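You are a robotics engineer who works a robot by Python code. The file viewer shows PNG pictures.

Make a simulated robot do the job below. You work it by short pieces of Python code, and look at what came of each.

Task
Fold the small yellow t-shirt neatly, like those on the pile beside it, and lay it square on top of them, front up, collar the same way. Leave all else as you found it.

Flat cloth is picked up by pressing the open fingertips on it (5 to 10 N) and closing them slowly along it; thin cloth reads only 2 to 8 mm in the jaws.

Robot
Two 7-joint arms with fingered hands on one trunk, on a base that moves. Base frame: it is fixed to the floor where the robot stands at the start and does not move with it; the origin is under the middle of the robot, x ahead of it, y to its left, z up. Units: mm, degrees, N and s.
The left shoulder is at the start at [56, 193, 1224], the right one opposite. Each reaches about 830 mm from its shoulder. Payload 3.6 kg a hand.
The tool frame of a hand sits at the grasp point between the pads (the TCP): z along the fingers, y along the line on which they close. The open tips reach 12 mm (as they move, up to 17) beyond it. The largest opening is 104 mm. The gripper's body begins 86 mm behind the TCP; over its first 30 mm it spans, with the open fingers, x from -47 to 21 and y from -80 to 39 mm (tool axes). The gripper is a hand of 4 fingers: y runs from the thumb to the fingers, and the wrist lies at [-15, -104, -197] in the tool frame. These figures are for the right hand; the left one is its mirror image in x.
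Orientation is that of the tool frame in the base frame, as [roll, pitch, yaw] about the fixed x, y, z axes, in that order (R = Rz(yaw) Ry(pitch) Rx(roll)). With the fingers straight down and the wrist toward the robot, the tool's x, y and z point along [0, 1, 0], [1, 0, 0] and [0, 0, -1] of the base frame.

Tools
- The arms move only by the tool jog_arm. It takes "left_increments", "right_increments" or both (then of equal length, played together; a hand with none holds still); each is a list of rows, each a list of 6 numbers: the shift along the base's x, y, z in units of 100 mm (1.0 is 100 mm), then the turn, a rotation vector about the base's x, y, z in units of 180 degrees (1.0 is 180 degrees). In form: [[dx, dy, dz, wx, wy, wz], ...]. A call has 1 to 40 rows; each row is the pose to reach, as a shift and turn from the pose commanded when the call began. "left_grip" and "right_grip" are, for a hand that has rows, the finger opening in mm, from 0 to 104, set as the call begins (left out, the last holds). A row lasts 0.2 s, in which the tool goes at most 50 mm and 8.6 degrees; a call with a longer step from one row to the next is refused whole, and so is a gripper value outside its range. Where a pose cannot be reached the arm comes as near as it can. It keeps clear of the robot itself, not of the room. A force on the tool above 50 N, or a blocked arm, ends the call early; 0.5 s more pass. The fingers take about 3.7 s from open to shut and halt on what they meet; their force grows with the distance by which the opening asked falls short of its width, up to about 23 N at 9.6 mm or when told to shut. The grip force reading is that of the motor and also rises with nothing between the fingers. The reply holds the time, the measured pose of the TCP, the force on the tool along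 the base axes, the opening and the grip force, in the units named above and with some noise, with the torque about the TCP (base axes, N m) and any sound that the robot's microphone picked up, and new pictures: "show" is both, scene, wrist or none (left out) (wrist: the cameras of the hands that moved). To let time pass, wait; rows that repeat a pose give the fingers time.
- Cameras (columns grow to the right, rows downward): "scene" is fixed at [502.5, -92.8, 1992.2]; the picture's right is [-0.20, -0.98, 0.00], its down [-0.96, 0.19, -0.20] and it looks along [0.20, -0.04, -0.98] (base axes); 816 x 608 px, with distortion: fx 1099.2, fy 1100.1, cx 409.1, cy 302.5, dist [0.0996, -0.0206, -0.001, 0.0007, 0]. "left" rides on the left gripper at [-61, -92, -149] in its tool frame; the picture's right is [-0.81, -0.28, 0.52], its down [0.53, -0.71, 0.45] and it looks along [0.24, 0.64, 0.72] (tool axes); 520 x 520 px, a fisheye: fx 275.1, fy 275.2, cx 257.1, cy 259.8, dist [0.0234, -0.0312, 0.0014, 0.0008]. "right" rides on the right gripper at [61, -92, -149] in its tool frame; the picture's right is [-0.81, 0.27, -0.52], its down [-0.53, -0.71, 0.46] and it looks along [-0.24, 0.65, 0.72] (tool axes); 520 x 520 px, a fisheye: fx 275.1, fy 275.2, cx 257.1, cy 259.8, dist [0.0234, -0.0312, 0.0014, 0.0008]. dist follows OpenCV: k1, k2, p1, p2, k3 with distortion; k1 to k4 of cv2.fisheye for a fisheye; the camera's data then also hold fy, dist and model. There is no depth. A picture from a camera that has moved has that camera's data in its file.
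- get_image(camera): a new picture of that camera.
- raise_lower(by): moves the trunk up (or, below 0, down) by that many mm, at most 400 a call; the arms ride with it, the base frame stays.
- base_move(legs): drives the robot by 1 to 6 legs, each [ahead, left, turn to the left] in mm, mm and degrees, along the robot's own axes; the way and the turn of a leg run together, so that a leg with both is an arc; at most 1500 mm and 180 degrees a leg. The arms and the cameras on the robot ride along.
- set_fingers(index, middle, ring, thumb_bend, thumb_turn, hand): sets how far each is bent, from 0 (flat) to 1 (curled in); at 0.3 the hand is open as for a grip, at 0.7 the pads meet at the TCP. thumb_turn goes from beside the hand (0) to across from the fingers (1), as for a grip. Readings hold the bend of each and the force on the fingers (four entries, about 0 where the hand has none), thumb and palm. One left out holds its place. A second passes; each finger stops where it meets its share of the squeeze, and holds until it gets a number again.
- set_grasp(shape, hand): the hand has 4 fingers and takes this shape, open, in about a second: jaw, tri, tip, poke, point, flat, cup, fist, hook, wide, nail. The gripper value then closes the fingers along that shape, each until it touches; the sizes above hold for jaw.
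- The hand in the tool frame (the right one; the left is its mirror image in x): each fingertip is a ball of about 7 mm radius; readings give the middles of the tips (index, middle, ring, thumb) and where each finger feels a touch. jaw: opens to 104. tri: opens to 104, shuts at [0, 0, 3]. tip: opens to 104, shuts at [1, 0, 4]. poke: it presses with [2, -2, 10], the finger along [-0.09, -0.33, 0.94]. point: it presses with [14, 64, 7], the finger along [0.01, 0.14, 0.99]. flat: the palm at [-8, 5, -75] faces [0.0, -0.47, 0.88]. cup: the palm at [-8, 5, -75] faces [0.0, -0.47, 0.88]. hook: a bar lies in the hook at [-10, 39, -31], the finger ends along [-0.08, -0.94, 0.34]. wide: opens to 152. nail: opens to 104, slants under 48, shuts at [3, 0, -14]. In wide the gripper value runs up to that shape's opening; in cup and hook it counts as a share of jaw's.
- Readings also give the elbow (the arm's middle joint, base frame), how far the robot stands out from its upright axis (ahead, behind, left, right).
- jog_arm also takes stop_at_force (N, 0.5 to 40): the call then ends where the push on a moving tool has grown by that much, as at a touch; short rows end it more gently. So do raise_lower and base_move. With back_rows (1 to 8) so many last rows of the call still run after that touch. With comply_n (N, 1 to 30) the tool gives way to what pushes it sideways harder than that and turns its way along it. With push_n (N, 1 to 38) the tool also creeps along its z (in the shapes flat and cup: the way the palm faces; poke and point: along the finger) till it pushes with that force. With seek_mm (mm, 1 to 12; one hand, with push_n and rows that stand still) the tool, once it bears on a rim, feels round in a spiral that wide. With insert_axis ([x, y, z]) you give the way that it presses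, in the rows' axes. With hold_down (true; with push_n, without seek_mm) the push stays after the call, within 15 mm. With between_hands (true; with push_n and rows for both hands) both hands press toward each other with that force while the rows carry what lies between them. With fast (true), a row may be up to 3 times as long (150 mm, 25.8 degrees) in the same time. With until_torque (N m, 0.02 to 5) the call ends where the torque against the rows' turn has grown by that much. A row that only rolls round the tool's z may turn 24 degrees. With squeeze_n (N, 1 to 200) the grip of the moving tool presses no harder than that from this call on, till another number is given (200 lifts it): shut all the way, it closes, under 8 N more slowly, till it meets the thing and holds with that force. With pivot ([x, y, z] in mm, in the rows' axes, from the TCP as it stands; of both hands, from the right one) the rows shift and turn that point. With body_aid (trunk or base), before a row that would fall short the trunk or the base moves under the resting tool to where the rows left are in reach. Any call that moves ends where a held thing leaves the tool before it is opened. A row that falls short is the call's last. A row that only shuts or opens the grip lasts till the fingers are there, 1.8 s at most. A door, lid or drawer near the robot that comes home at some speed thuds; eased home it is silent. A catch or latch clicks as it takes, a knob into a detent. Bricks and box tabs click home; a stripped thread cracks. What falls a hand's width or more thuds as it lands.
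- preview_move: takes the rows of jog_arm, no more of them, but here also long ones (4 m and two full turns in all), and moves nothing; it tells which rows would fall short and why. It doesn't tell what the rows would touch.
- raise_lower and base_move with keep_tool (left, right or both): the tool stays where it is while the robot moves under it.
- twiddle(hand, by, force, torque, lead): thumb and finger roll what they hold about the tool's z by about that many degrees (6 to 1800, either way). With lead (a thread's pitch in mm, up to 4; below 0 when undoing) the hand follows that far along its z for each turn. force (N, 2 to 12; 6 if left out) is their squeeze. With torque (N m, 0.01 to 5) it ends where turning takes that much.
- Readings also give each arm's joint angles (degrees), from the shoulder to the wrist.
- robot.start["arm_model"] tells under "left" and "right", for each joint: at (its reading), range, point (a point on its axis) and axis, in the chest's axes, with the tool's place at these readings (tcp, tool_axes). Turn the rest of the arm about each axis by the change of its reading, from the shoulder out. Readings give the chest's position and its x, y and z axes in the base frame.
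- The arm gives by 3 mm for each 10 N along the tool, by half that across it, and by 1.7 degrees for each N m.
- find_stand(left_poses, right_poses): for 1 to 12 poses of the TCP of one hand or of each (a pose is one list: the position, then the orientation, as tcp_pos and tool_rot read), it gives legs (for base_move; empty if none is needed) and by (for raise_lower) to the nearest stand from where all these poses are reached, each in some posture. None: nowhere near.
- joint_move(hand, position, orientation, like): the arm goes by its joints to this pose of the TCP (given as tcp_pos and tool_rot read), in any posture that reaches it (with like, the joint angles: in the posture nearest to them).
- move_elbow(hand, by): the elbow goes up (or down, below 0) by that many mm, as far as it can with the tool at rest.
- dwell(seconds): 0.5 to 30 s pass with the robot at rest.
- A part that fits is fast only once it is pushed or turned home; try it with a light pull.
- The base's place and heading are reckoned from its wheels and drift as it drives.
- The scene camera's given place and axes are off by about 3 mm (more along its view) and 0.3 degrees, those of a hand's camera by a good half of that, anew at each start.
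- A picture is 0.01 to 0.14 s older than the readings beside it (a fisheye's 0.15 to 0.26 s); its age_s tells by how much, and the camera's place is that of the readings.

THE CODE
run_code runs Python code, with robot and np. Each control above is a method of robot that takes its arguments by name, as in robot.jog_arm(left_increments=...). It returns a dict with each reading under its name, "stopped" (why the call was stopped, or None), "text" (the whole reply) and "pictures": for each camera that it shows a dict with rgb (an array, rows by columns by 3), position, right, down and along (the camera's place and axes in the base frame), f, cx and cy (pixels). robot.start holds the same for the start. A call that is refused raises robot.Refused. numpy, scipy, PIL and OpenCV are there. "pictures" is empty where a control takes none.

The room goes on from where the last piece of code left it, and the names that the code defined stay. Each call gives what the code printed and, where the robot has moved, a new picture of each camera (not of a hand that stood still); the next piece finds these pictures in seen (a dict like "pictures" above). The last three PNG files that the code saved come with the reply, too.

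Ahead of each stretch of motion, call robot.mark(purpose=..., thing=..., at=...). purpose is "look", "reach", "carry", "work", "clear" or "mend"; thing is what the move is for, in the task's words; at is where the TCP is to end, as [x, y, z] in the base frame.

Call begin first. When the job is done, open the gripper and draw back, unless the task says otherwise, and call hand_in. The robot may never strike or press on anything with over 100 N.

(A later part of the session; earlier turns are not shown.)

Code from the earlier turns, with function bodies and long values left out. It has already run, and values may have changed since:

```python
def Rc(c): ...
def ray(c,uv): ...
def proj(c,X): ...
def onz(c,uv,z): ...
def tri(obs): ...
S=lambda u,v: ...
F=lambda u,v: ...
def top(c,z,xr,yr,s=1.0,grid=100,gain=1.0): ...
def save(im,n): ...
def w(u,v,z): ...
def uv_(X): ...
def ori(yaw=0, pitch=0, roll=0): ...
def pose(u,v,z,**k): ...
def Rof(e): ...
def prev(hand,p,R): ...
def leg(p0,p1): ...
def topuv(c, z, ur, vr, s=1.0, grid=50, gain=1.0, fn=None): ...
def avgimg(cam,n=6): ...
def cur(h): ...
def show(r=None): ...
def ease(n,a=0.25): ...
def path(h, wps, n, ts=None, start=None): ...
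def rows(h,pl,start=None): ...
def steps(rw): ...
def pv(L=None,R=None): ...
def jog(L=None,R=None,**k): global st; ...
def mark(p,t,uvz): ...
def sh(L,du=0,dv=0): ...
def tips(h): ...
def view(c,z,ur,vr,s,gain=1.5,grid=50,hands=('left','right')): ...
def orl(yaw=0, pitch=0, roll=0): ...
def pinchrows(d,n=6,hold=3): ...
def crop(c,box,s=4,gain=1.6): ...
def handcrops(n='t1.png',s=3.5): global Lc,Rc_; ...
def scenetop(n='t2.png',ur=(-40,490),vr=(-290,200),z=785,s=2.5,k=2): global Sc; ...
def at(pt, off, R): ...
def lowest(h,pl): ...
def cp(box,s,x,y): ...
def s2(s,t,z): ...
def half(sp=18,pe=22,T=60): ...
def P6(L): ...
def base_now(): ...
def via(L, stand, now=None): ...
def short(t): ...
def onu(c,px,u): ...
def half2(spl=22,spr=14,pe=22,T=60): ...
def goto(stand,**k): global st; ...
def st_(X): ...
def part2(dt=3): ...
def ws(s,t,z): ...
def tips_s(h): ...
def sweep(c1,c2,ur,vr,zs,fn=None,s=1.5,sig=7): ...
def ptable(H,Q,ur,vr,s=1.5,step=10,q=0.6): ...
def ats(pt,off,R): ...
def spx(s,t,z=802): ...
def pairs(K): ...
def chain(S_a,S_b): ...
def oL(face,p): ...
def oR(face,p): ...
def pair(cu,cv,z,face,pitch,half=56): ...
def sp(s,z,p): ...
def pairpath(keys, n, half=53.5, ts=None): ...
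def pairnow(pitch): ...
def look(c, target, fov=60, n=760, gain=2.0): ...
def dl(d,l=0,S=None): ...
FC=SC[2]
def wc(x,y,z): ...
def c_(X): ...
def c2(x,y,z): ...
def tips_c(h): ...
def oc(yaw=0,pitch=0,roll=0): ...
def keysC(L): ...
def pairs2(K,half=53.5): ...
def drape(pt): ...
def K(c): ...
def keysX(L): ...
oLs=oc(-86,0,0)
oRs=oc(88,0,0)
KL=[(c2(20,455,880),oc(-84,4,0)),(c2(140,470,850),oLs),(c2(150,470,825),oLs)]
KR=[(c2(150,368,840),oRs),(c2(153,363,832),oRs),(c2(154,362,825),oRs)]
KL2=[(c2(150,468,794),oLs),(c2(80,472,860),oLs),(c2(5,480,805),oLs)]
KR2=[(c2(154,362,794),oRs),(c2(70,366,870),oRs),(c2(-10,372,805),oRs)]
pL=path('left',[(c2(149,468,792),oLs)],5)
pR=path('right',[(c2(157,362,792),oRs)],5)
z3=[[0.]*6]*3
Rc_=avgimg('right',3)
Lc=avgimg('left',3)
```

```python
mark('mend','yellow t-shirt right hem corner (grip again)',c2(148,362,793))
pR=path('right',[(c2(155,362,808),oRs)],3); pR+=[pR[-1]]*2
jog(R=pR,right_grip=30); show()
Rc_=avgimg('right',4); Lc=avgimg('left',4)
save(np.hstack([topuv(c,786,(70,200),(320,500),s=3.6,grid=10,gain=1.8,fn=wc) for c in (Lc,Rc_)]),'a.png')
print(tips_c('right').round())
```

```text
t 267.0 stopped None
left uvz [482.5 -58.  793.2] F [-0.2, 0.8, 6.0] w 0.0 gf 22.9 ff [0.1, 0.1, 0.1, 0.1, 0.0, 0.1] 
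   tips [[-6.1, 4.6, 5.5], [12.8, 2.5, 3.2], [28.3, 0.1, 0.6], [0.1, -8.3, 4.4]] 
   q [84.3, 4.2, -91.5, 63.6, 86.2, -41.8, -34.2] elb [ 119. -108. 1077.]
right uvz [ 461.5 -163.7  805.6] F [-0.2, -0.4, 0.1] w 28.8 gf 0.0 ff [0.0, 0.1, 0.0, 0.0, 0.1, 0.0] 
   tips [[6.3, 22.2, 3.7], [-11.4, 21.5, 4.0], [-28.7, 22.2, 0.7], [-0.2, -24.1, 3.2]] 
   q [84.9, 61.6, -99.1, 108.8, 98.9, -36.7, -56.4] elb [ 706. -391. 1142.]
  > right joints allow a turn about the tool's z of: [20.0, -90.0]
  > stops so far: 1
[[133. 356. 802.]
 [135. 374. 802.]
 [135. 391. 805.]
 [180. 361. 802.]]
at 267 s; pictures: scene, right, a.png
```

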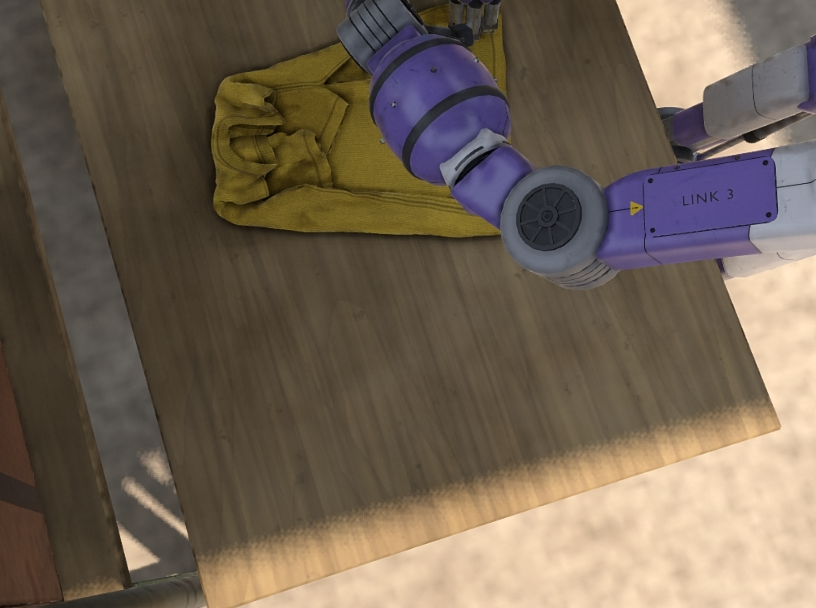

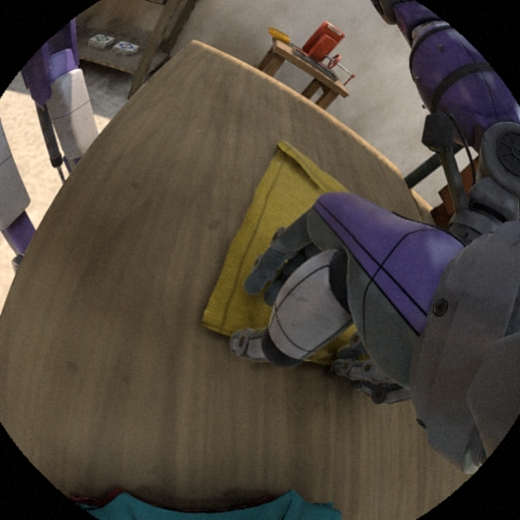

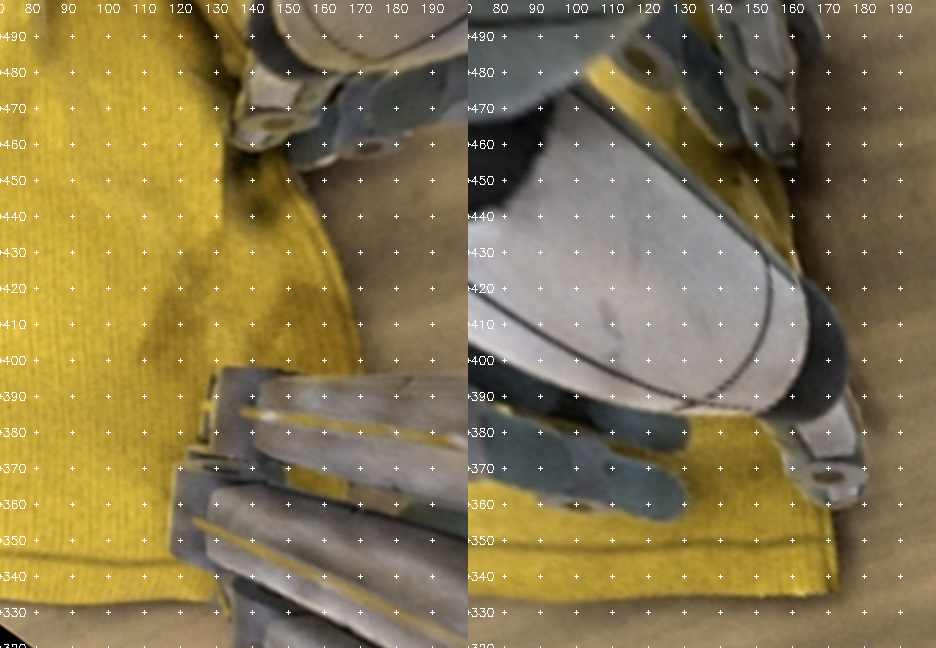

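```python
pR=path('right',[(c2(141,363,803),oRs),(c2(140,363,791),oRs)],4)
jog(R=pR,stop_at_force=4)
st=robot.jog_arm(right_increments=z3[:2],push_n=7)
st=robot.jog_arm(right_increments=pinchrows([0,0,0],4,3),right_grip=0,push_n=7); show()
Rc_=avgimg('right',3); Lc=avgimg('left',3)
save(np.hstack([look(Lc,wc(145,400,795),45,500,2.0),look(Rc_,wc(145,365,795),45,500,2.0)]),'a.png')
```

```text
t 272.8 stopped None
left uvz [482.1 -58.3 793.7] F [0.2, -0.4, 0.7] w 0.0 gf 22.6 ff [0.0, 0.0, 0.0, 0.0, 0.1, 0.1] 
   tips [[-6.1, 4.6, 5.5], [11.8, 0.6, 2.6], [28.3, 0.1, 0.6], [-1.3, -7.9, 3.8]] 
   q [84.2, 4.2, -91.4, 63.7, 86.3, -41.9, -34.3] elb [ 119. -108. 1077.]
right uvz [ 447.  -157.7  793.1] F [-1.7, -0.9, 6.9] w 0.0 gf 23.1 ff [0.0, 0.0, 0.1, 0.1, 0.0, 0.0] 
   tips [[6.3, 1.9, 4.1], [-11.7, 3.0, 4.3], [-28.2, -0.7, 1.0], [-1.7, -9.5, 3.4]] 
   q [83.5, 58.4, -99.1, 107.0, 96.7, -35.6, -54.7] elb [ 698. -378. 1131.]
  > right joints allow a turn about the tool's z of: [10.0, -80.0]
  > stops so far: 1
at 273 s; pictures: scene, right, a.png
```

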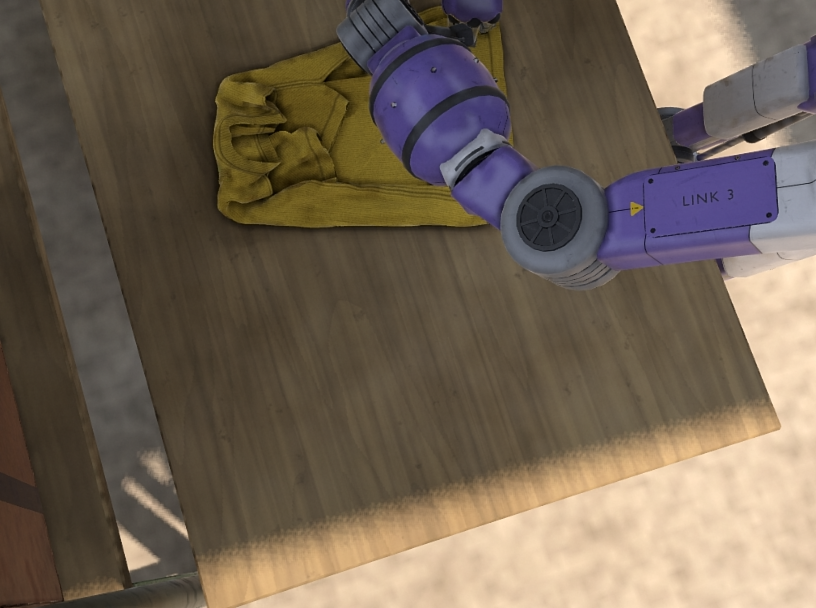

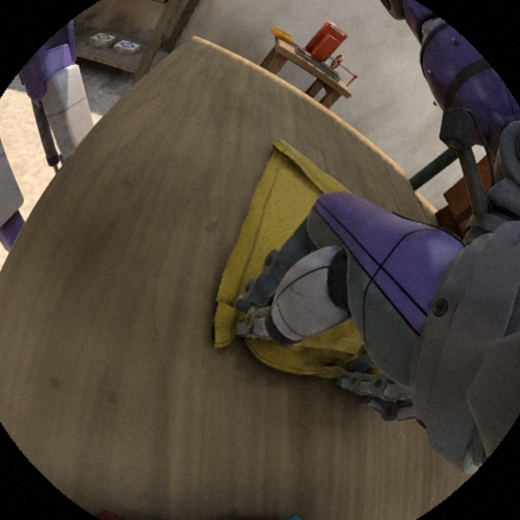

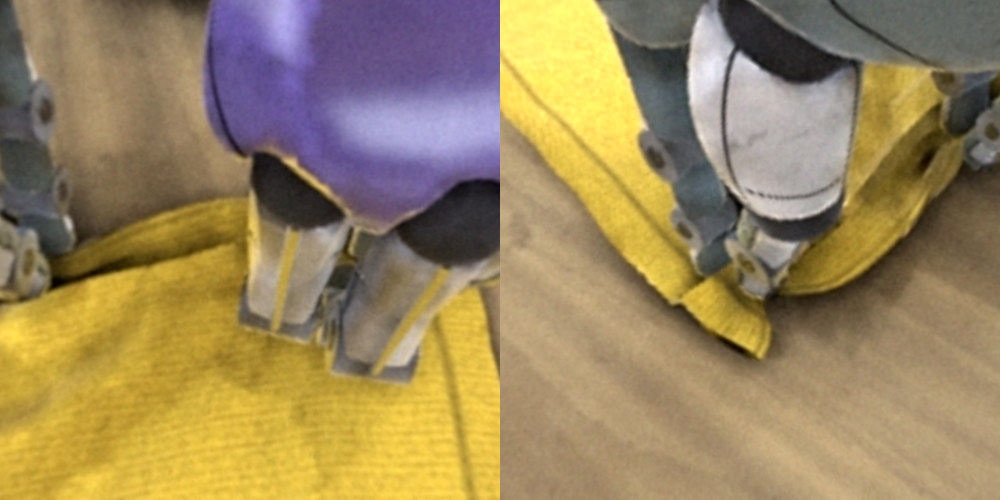

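```python
Sc=avgimg('scene',4)
save(topuv(Sc,790,(-160,180),(280,720),s=2.1,grid=20,gain=1.5,fn=wc),'c.png')
save(np.hstack([topuv(c,788,(-130,190),(300,620),s=1.6,grid=20,gain=1.8,fn=wc) for c in (Lc,Rc_)]),'a.png')
```

```text
at 277 s; pictures: c.png, a.png
```

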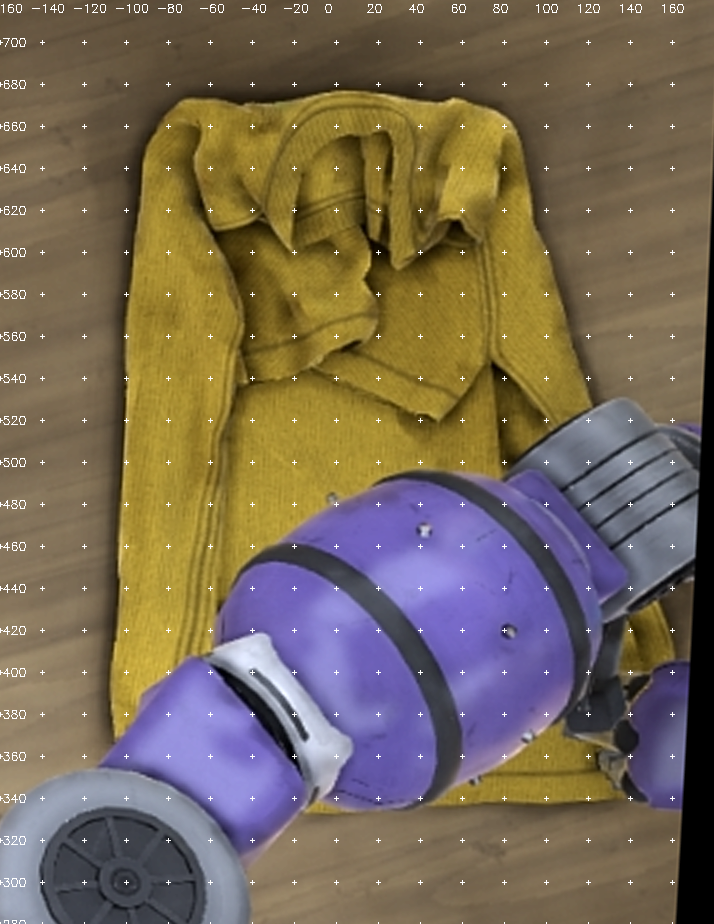

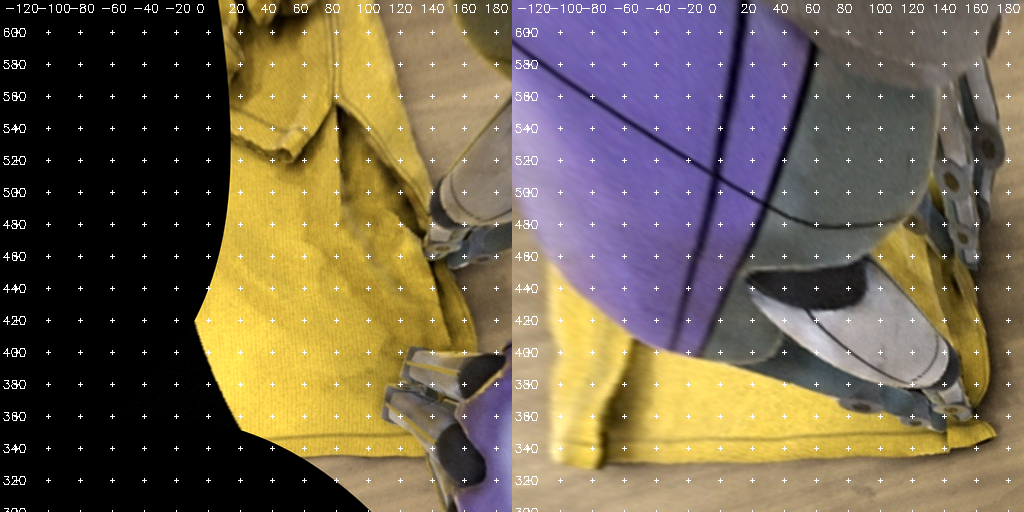

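```python
mark('work','yellow t-shirt right side (fold it in)',c2(18,365,803))
KL=[(c2(130,467,826),oLs),(c2(84,466,845),oLs),(c2(40,465,830),oc(-86,5,0)),(c2(18,465,805),oc(-86,10,0))]
KR=[(c2(122,363,825),oRs),(c2(78,363,842),oRs),(c2(37,364,828),oc(88,-5,0)),(c2(17,364,805),oc(88,-10,0))]
print(short(pv(KL,KR)))
ts=[0,0.22,0.5,0.78,1]
pL=path('left',KL,14,ts); pR=path('right',KR,14,ts)
jog(L=pL,R=pR); show()
Rc_=avgimg('right',4); Lc=avgimg('left',4); Sc=avgimg('scene',4)
save(topuv(Sc,790,(-160,180),(280,720),s=2.1,grid=20,gain=1.5,fn=wc),'c.png')
save(np.hstack([topuv(c,790,(-130,190),(300,620),s=1.6,grid=20,gain=1.8,fn=wc) for c in (Lc,Rc_)]),'a.png')
```

```text
every row is in reach
t 280.7 stopped None
left uvz [354.3 -27.9 804.5] F [-0.1, -0.4, 0.0] w 0.0 gf 23.0 ff [0.0, 0.0, 0.0, 0.0, 0.0, 0.0] 
   tips [[-6.1, 4.6, 5.5], [11.8, 0.6, 2.6], [28.3, 0.1, 0.6], [-0.2, -7.5, 3.5]] 
   q [77.7, 30.2, -83.0, 82.5, 98.3, -39.5, -53.3] elb [ -25. -111. 1067.]
right uvz [ 327.5 -126.7  802.2] F [-0.3, -0.3, 1.3] w 0.0 gf 23.0 ff [0.0, 0.0, 0.0, 0.0, 0.0, 0.0] 
   tips [[6.3, 1.9, 4.1], [-11.7, 3.0, 4.3], [-28.2, -0.7, 1.0], [-2.0, -8.6, 4.0]] 
   q [88.0, 35.7, -100.9, 108.4, 67.5, -46.9, -11.9] elb [ 631. -276. 1109.]
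  > left joints allow a turn about the tool's z of: [130.0, -10.0]
  > right joints allow a turn about the tool's z of: [110.0, -80.0]
  > stops so far: 1
at 281 s; pictures: scene, right, left, c.png, a.png
```

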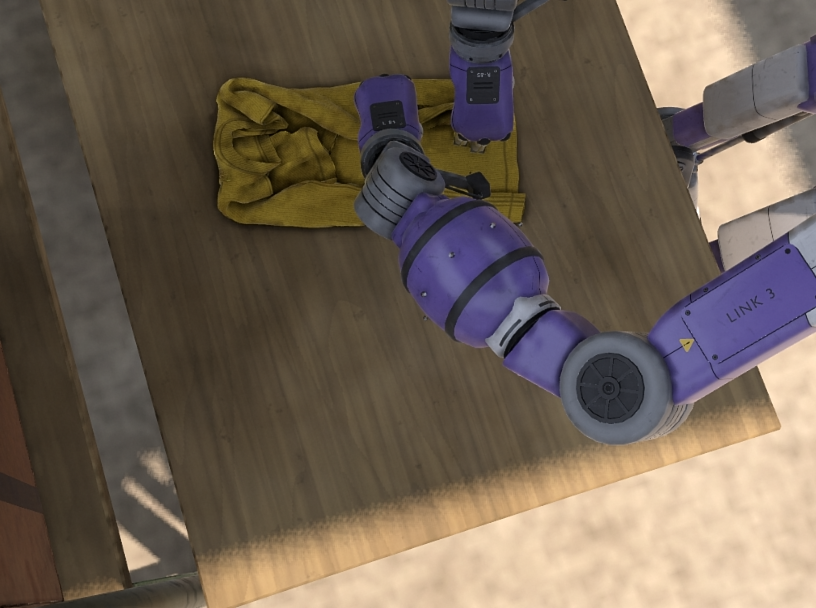

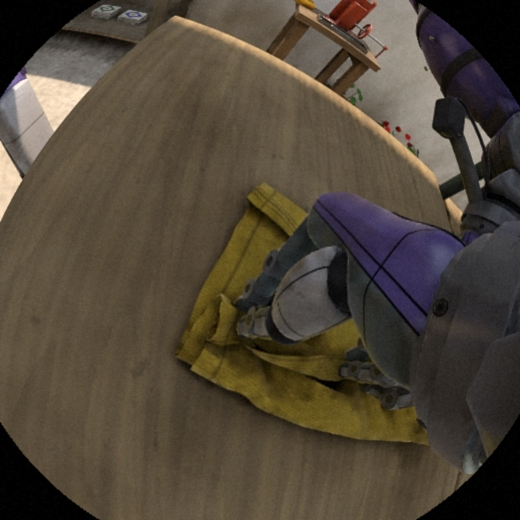

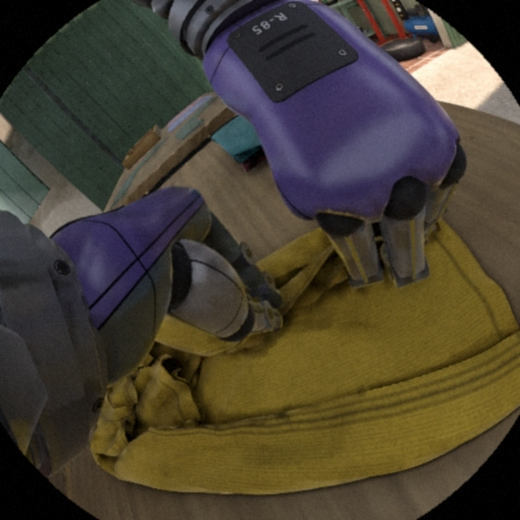

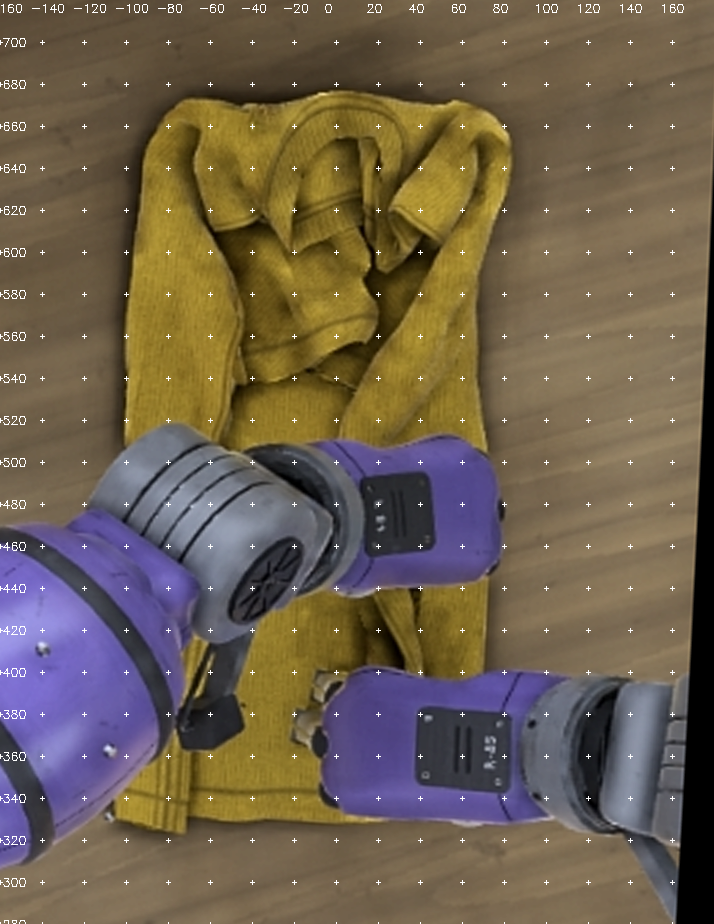

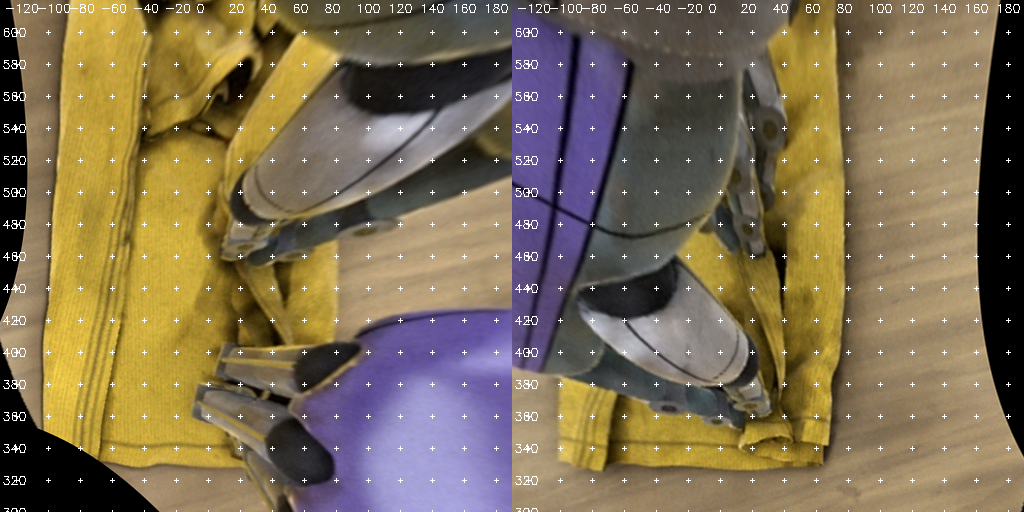

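```python
mark('clear','yellow t-shirt right side (let go, on to the collar end)',c2(60,480,950))
KL=[(c2(12,465,808),oc(-86,10,0)),(c2(0,466,850),oc(-82,8,0)),(c2(-50,480,920),oc(-45,0,-3)),(c2(-70,490,950),oL(FC,-5))]
KR=[(c2(11,364,806),oc(88,-10,0)),(c2(8,364,850),oc(84,-8,0)),(c2(55,400,920),oc(45,-5,3)),(c2(70,470,950),oR(FC,-5))]
print(short(pv(KL,KR)))
pL=path('left',KL[:1],3); pL+=path('left',KL[1:],15,start=pL[-1])
pR=path('right',KR[:1],3); pR+=path('right',KR[1:],15,start=pR[-1])
print(steps(rows('left',pL)),steps(rows('right',pR)))
jog(L=pL,R=pR,left_grip=36,right_grip=36); show()
Rc_=avgimg('right',4); Lc=avgimg('left',4); Sc=avgimg('scene',4)
save(topuv(Sc,790,(-160,180),(280,720),s=2.1,grid=20,gain=1.5,fn=wc),'c.png')
save(np.hstack([topuv(c,795,(-130,130),(300,700),s=2.0,grid=20,gain=1.8,fn=wc) for c in (Lc,Rc_)]),'a.png')
```

```text
every row is in reach
(np.float64(18.2), np.float64(8.2)) (np.float64(19.8), np.float64(7.0))
t 284.8 stopped None
left uvz [276.6  17.6 949.4] F [0.2, -0.1, -0.5] w 36.5 gf 0.0 ff [0.0, 0.0, 0.0, 0.0, 0.1, 0.0] 
   tips [[-6.6, 24.5, 3.5], [10.9, 25.8, 3.3], [27.1, 24.3, -0.5], [0.4, -25.9, 3.1]] 
   q [92.6, 42.5, -79.8, 114.9, 49.7, -71.9, 63.6] elb [ -81.  -95. 1145.]
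right uvz [406.4 -37.4 949.6] F [-0.3, -0.5, -0.2] w 37.4 gf 0.0 ff [0.0, 0.0, 0.0, 0.0, 0.0, 0.1] 
   tips [[5.7, 25.5, 3.5], [-11.1, 24.3, 4.6], [-27.9, 24.5, 0.4], [-0.6, -25.8, 2.1]] 
   q [94.0, 45.2, -82.3, 119.8, 49.1, -72.7, 68.4] elb [ 668. -300. 1152.]
  > left joints allow a turn about the tool's z of: [200.0, -130.0]
  > right joints allow a turn about the tool's z of: [120.0, -210.0]
  > stops so far: 1
at 285 s; pictures: scene, right, left, c.png, a.png
```

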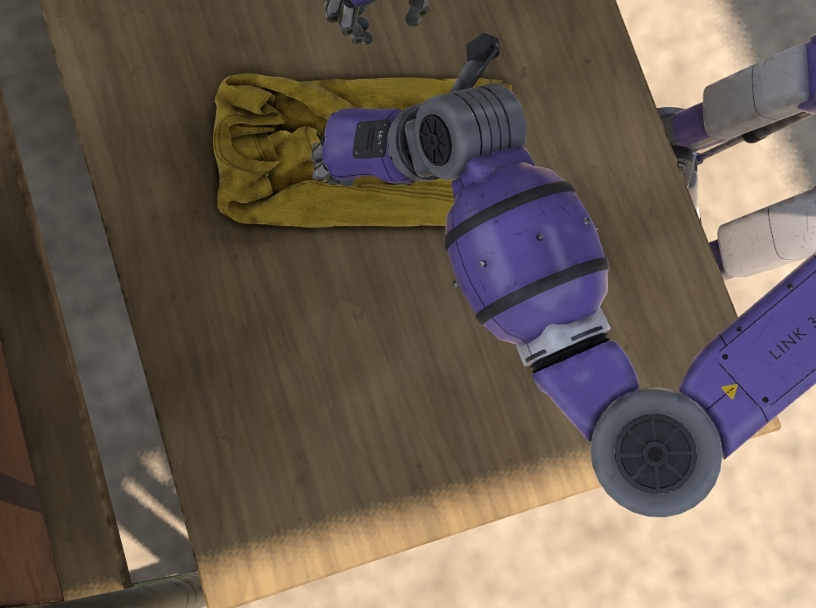

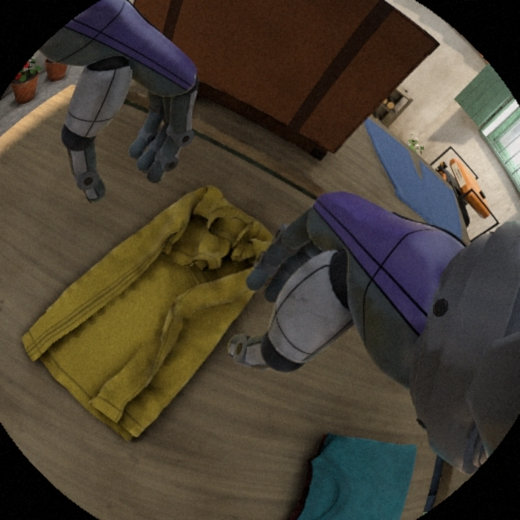

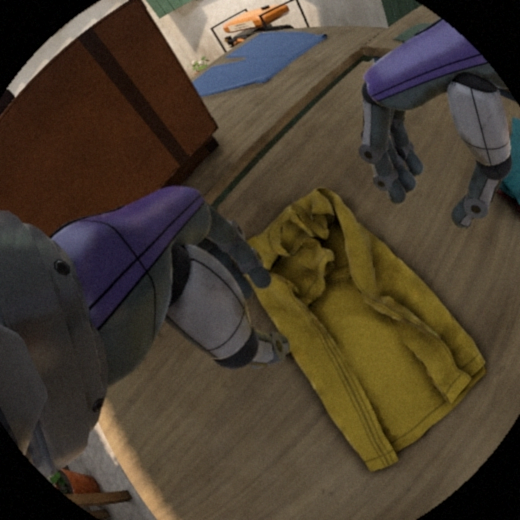

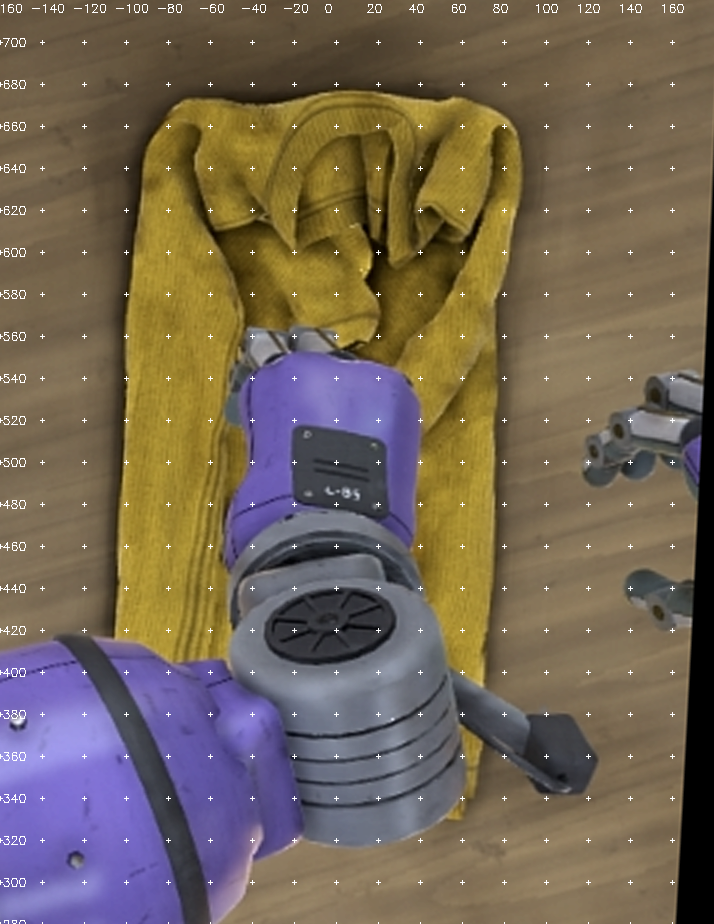

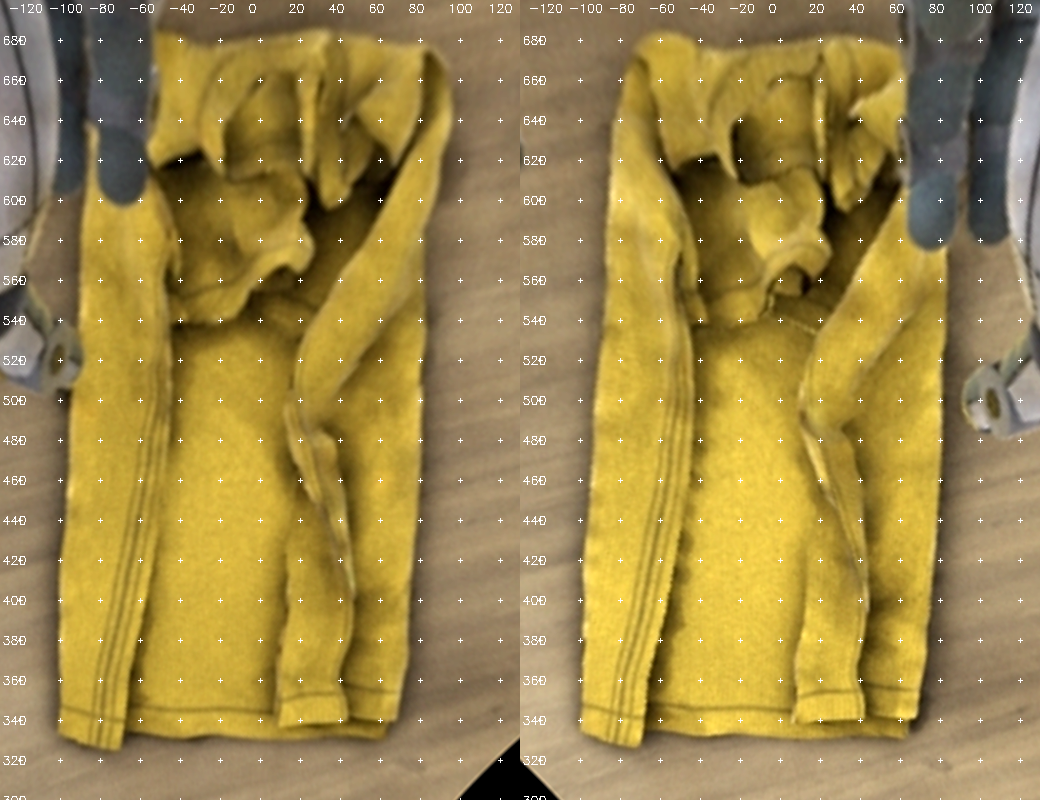

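```python
def keysF(L): return [(*c2(x,y,z),FC+f,p) for x,y,z,f,p in L]
for p in (-12,-9,-6):
    Kk=keysF([(4,640,880,0,p),(4,670,825,0,p),(4,670,796,0,p),(2,640,865,-1,p-3),(-3,570,915,-3,-20),(-8,490,915,-5,-28),(-11,425,870,-6,-33),(-13,398,818,-7,-33)])
    Lk,Rk=pairs2(Kk,55); print(p,short(pv(Lk,Rk)))
```

```text
-12 left hand would fall short: row 3 (row 3: the arm is stretched; short by 28.0 mm and 0.0 degrees; another posture of the arm reaches the last pose) | right hand would fall short: row 3 (row 3: the arm is stretched; short by 18.0 mm and 0.0 degrees; another posture of the arm reaches the last pose)
-9 every row is in reach
-6 every row is in reach
at 285 s; pictures: scene
```

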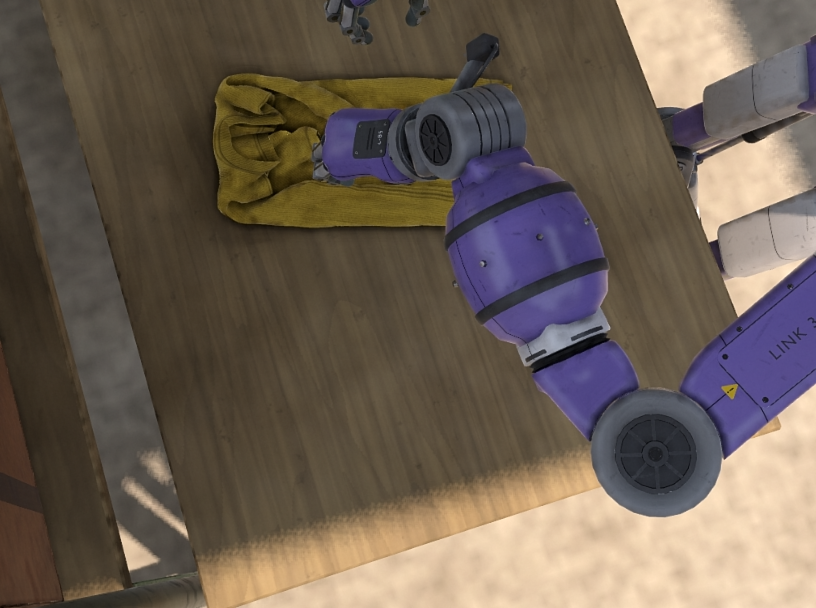

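```python
mark('reach','yellow t-shirt shoulders',c2(4,668,797))
Lk,Rk=pairs2(keysF([(4,610,900,0,-7),(4,662,852,0,-8)]),56)
pL=path('left',Lk,9); pR=path('right',Rk,9)
jog(L=pL,R=pR); show()
Rc_=avgimg('right',5); Lc=avgimg('left',5)
ur=(-100,110); vr=(560,700)
H,Q=sweep(Rc_,Lc,ur,vr,list(range(784,850,2)),fn=wc)
ptable(H,Q,ur,vr)
save(np.vstack([topuv(c,805,(-110,120),(570,710),s=3.4,grid=20,gain=1.8,fn=wc) for c in (Lc,Rc_)]),'a.png')
print(tips_c('left').round(),tips_c('right').round(),c_(Lc['position']).round(),c_(Rc_['position']).round())
```

```text
t 287.0 stopped None
left uvz [336.6 179.6 851.7] F [0.5, 0.0, -0.1] w 36.5 gf 0.0 ff [0.0, 0.0, 0.0, 0.1, 0.1, 0.0] 
   tips [[-6.6, 24.5, 3.5], [10.9, 25.8, 3.3], [27.1, 24.3, -0.5], [0.4, -25.9, 3.1]] 
   q [91.1, 12.5, -78.5, 45.9, 64.2, -51.4, 24.7] elb [  79.  -80. 1118.]
right uvz [445.3 150.8 851.7] F [-0.5, -0.6, 0.1] w 37.2 gf 0.1 ff [0.1, 0.0, 0.0, 0.0, 0.0, 0.0] 
   tips [[5.7, 25.5, 3.5], [-11.1, 24.3, 4.6], [-27.9, 24.5, 0.4], [-0.6, -25.8, 2.1]] 
   q [91.5, 14.7, -80.2, 48.0, 64.5, -50.9, 27.8] elb [ 539. -203. 1120.]
  > left joints allow a turn about the tool's z of: [20.0, -50.0]
  > right joints allow a turn about the tool's z of: [50.0, -30.0]
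  > stops so far: 1
      -90  -80  -70  -60  -50  -40  -30  -20  -10    0   10   20   30   40   50   60   70   80   90  100
 690    .    .    .  786  840  784  784  790  798  794  790  784  784  784  784  798  796    .    .    .
 680    .    .  796  804  806  810  788  804  808  808  808  804  792  794  784    .  794    .    .    .
 670    .    .    .  804  810  818  824  810  814  816  818  812  806  804    .    .    .    .    .    .
 660    .    .    .    .  814  822  830  808  810  822  832    .    .    .    .    .    .    .    .    .
 650    .    .    .    .    .  804  808  810  806    .  848  834  814  812  808    .    .    .    .    .
 640  784  786    .  794  796  804  808  810  806  804  800  840  812  812  810    .    .    .    .    .
 630  786  786  792  794  794  800    .  814    .    .    .  800    .  816  814  816  816  814  810  808
 620  784  786  790  790    .  804  802  810  812    .  798    .    .  820    .  816  816  814  812  810
 610  784  784    .  788    .  812  798  800    .    .    .    .    .  812  812  816  816  812  810  810
 600  784  784    .  790  790  790    .    .    .    .    .  796  796    .    .  816  816  812  810  838
 590    .    .  794    .  790  792    .    .    .    .  798  798  796    .    .  816  814  812  812    .
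 580    .    .  788    .  790  790    .    .    .    .  794  790  788    .  818  816    .    .    .  842
 570    .    .  788    .    .  792  792    .  784    .    .    .    .    .  816    .    .  788  790  838
[[-41. 683. 845.]
 [-57. 688. 844.]
 [-74. 691. 846.]
 [-59. 636. 852.]] [[ 49. 685. 845.]
 [ 66. 687. 843.]
 [ 82. 690. 845.]
 [ 65. 636. 853.]] [ -25.  584. 1018.] [  29.  586. 1018.]
at 287 s; pictures: scene, right, left, a.png
```

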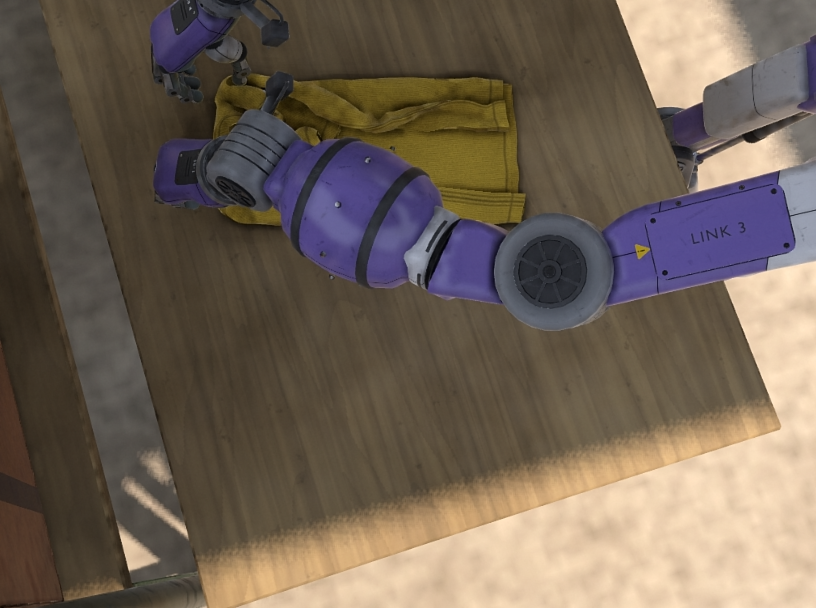

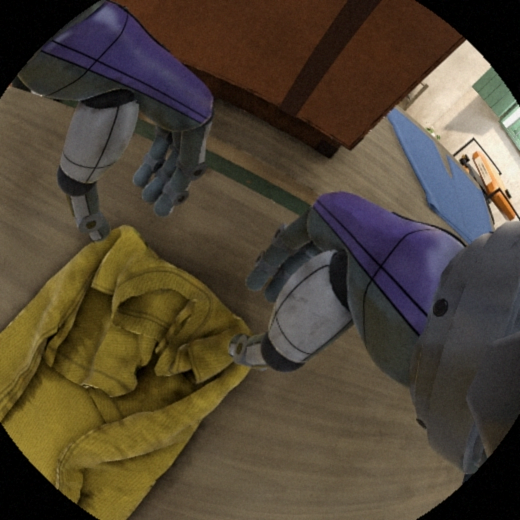

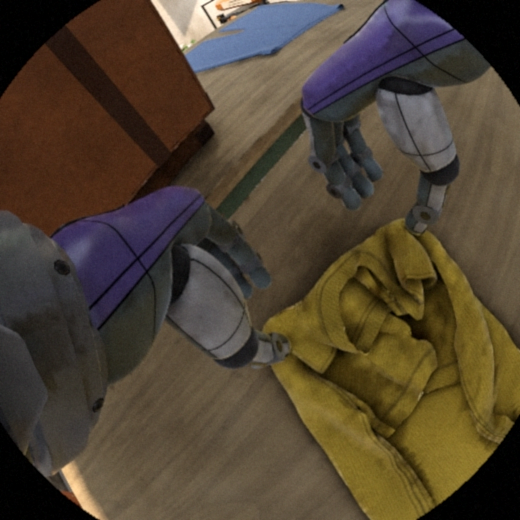

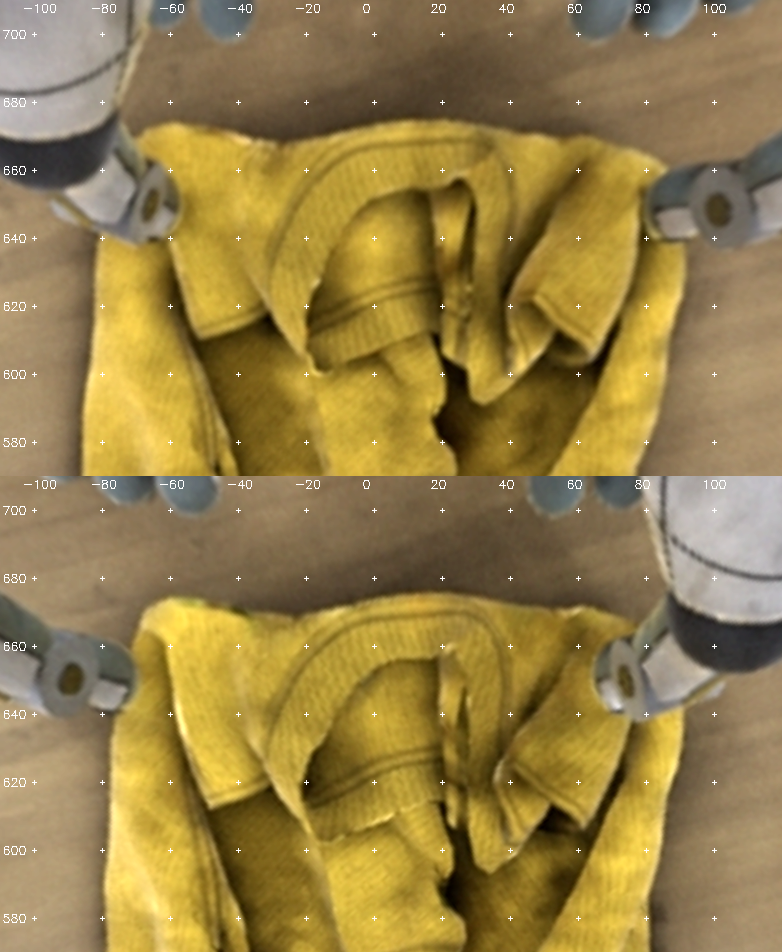

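```python
Lk,Rk=pairs2(keysF([(6.5,667,825,0,-8),(6.5,668,796,0,-8)]),54)
pL=path('left',Lk,7); pR=path('right',Rk,7)
jog(L=pL,R=pR,stop_at_force=4); show()
st=robot.jog_arm(left_increments=pinchrows([0,0,0],6,3),right_increments=pinchrows([0,0,0],6,3),left_grip=0,right_grip=0,push_n=4); show()
Rc_=avgimg('right',3); Lc=avgimg('left',3)
save(look(Rc_,wc(5,640,805),70,800,2.0),'b.png')
save(look(Lc,wc(5,640,805),70,800,2.0),'a.png')
print(tips_c('left').round(),tips_c('right').round())
```

```text
t 289.8 stopped None
left uvz [343.8 183.5 797. ] F [0.4, -0.2, 0.6] w 36.5 gf 0.0 ff [0.1, 0.0, 0.1, 0.0, 0.0, 0.0] 
   tips [[-6.6, 24.5, 3.5], [10.9, 25.8, 3.3], [27.1, 24.3, -0.5], [0.4, -25.9, 3.1]] 
   q [87.6, 1.5, -75.2, 23.4, 67.6, -43.2, 11.5] elb [ 135. -100. 1101.]
right uvz [447.7 156.  796.5] F [-0.5, -0.2, 1.4] w 34.9 gf 0.1 ff [0.1, 0.0, 0.1, 0.1, 0.1, 0.0] 
   tips [[5.7, 25.5, 3.5], [-11.1, 24.3, 4.6], [-27.9, 24.5, 0.4], [-0.4, -26.0, 2.8]] 
   q [87.5, 5.9, -77.8, 29.2, 67.1, -43.6, 16.3] elb [ 492. -194. 1099.]
  > left joints allow a turn about the tool's z of: [0.0, -20.0]
  > right joints allow a turn about the tool's z of: [30.0, 0.0]
  > stops so far: 1
t 293.6 stopped None
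left uvz [344.2 183.5 796.8] F [0.3, -0.6, 3.6] w 0.0 gf 23.4 ff [0.0, 0.1, 0.0, 0.0, 0.1, 0.0] 
   tips [[-5.9, 3.5, 4.9], [7.3, 4.2, 3.8], [27.1, 0.1, 1.3], [-1.3, -13.7, 2.8]] 
   q [87.6, 1.0, -74.8, 22.3, 67.9, -43.0, 10.6] elb [ 138. -100. 1102.]
right uvz [447.4 156.  796.6] F [-0.7, -0.6, 4.0] w 0.0 gf 22.6 ff [0.1, 0.0, 0.0, 0.1, 0.0, 0.0] 
   tips [[4.5, 5.9, 5.4], [-13.1, 5.1, 4.6], [-28.1, -1.5, 0.9], [-0.3, -9.7, 3.6]] 
   q [87.4, 5.8, -77.7, 29.0, 67.2, -43.4, 16.1] elb [ 492. -194. 1099.]
  > left joints allow a turn about the tool's z of: [0.0, -20.0]
  > right joints allow a turn about the tool's z of: [30.0, 0.0]
  > stops so far: 1
[[-40. 669. 792.]
 [-52. 673. 792.]
 [-73. 673. 793.]
 [-48. 654. 796.]] [[ 54. 671. 791.]
 [ 72. 674. 790.]
 [ 88. 671. 793.]
 [ 62. 657. 794.]]
at 294 s; pictures: scene, right, left, b.png, a.png
```

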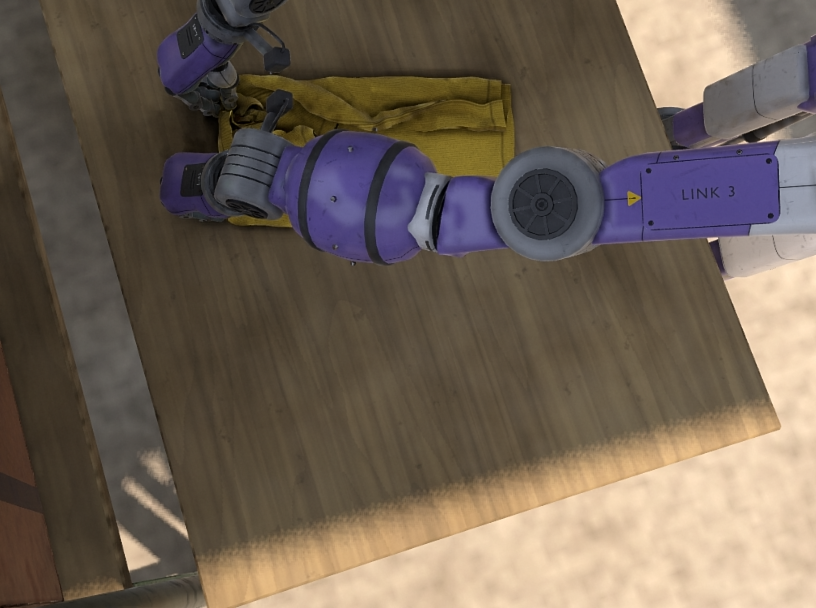

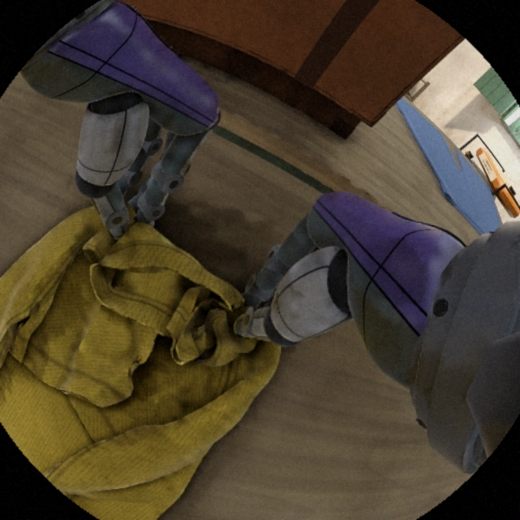

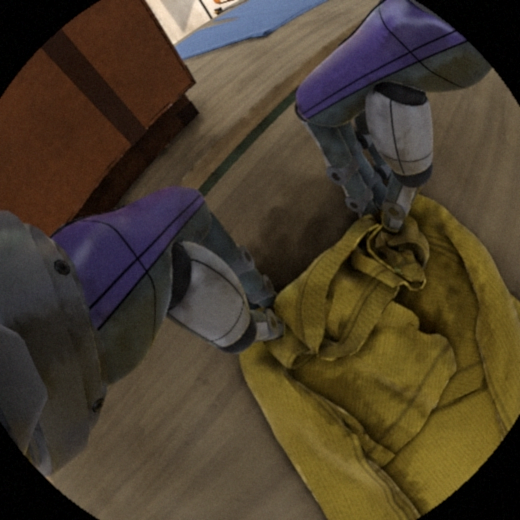

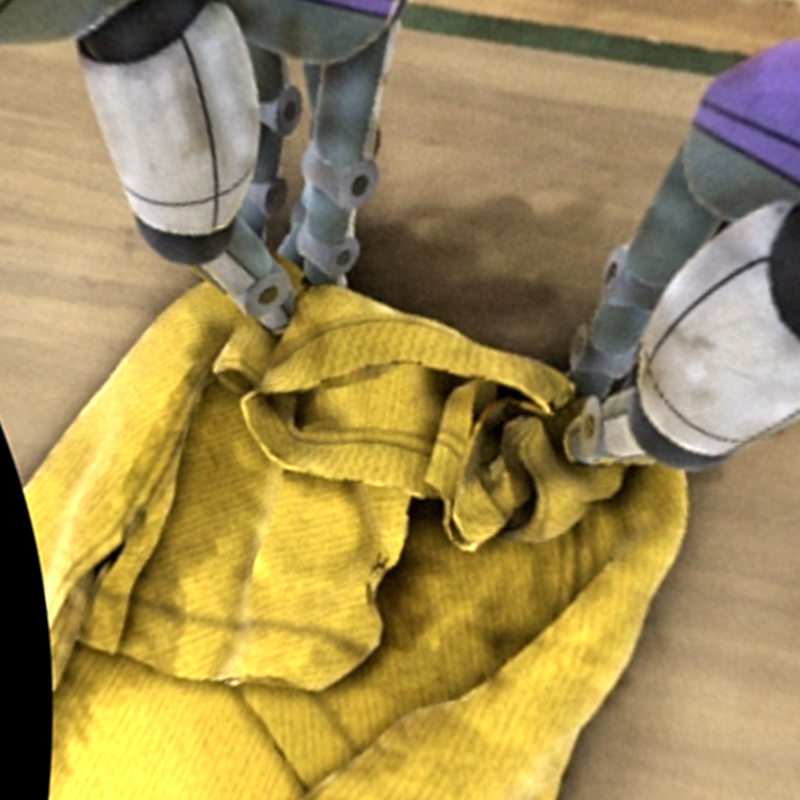

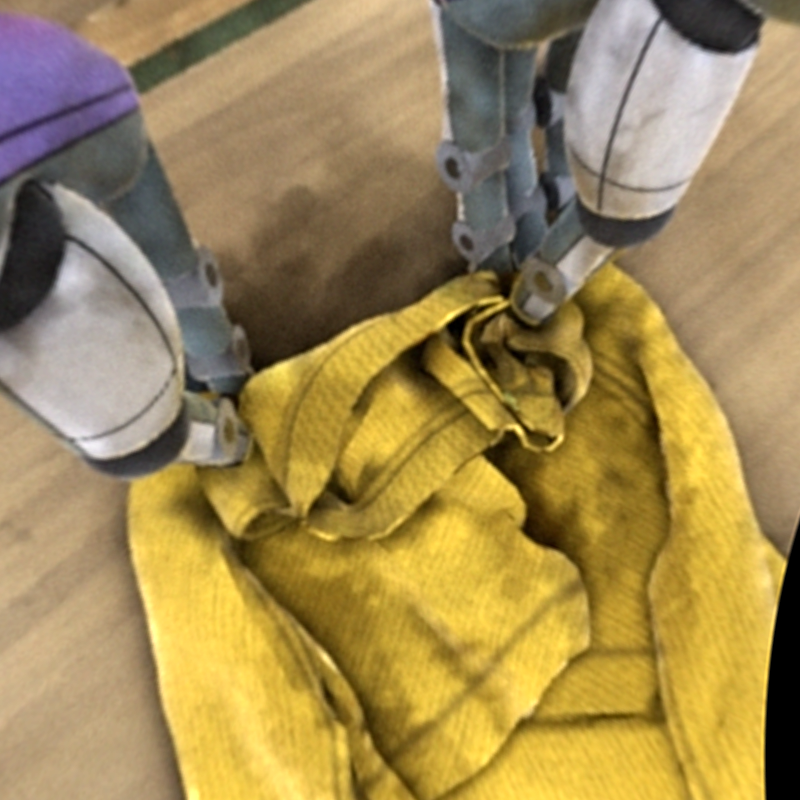

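```python
mark('work','yellow t-shirt (fold it in half)',c2(-13,398,818))
Kk=[pairnow(-8)]+keysF([(4,642,862,-1,-12),(-2,572,915,-3,-20),(-7,492,915,-5,-28),(-10,432,877,-6,-32)])
pL,pR=pairpath(Kk,17,half=55)
print(steps(rows('left',pL)))
jog(L=pL,R=pR); show()
Rc_=avgimg('right',4); Lc=avgimg('left',4); Sc=avgimg('scene',4)
save(look(Rc_,wc(-10,400,830),75,800,2.0),'b.png')
save(topuv(Sc,795,(-160,160),(270,620),s=2.5,grid=20,gain=1.5,fn=wc),'c.png')
save(np.hstack([topuv(c,790,(-130,120),(280,560),s=2.0,grid=20,gain=1.8,fn=wc) for c in (Lc,Rc_)]),'a.png')
```

```text
(np.float64(24.0), np.float64(2.4))
t 297.7 stopped None
left uvz [267.  -33.7 874.3] F [-2.1, -0.4, -0.2] w 0.0 gf 23.4 ff [0.0, 0.0, 0.0, 0.1, 0.1, 0.0] 
   tips [[-6.3, 3.6, 4.3], [9.4, 2.1, 4.0], [27.1, 0.1, 1.3], [-1.0, -14.2, 4.1]] 
   q [87.5, 32.9, -80.5, 97.4, 68.6, -80.4, 47.6] elb [ -33.  -90. 1114.]
right uvz [371.4 -73.5 875.1] F [2.4, 0.2, -0.6] w 0.0 gf 22.6 ff [0.0, 0.1, 0.0, 0.0, 0.0, 0.0] 
   tips [[4.5, 5.9, 5.4], [-13.2, 3.4, 4.0], [-28.1, -1.5, 0.9], [-0.3, -9.7, 3.6]] 
   q [87.7, 33.2, -82.0, 101.3, 66.7, -81.1, 65.3] elb [ 621. -264. 1114.]
  > left joints allow a turn about the tool's z of: [110.0, -20.0]
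  > right joints allow a turn about the tool's z of: [20.0, -130.0]
  > stops so far: 1
at 298 s; pictures: scene, right, left, b.png, c.png, a.png
```

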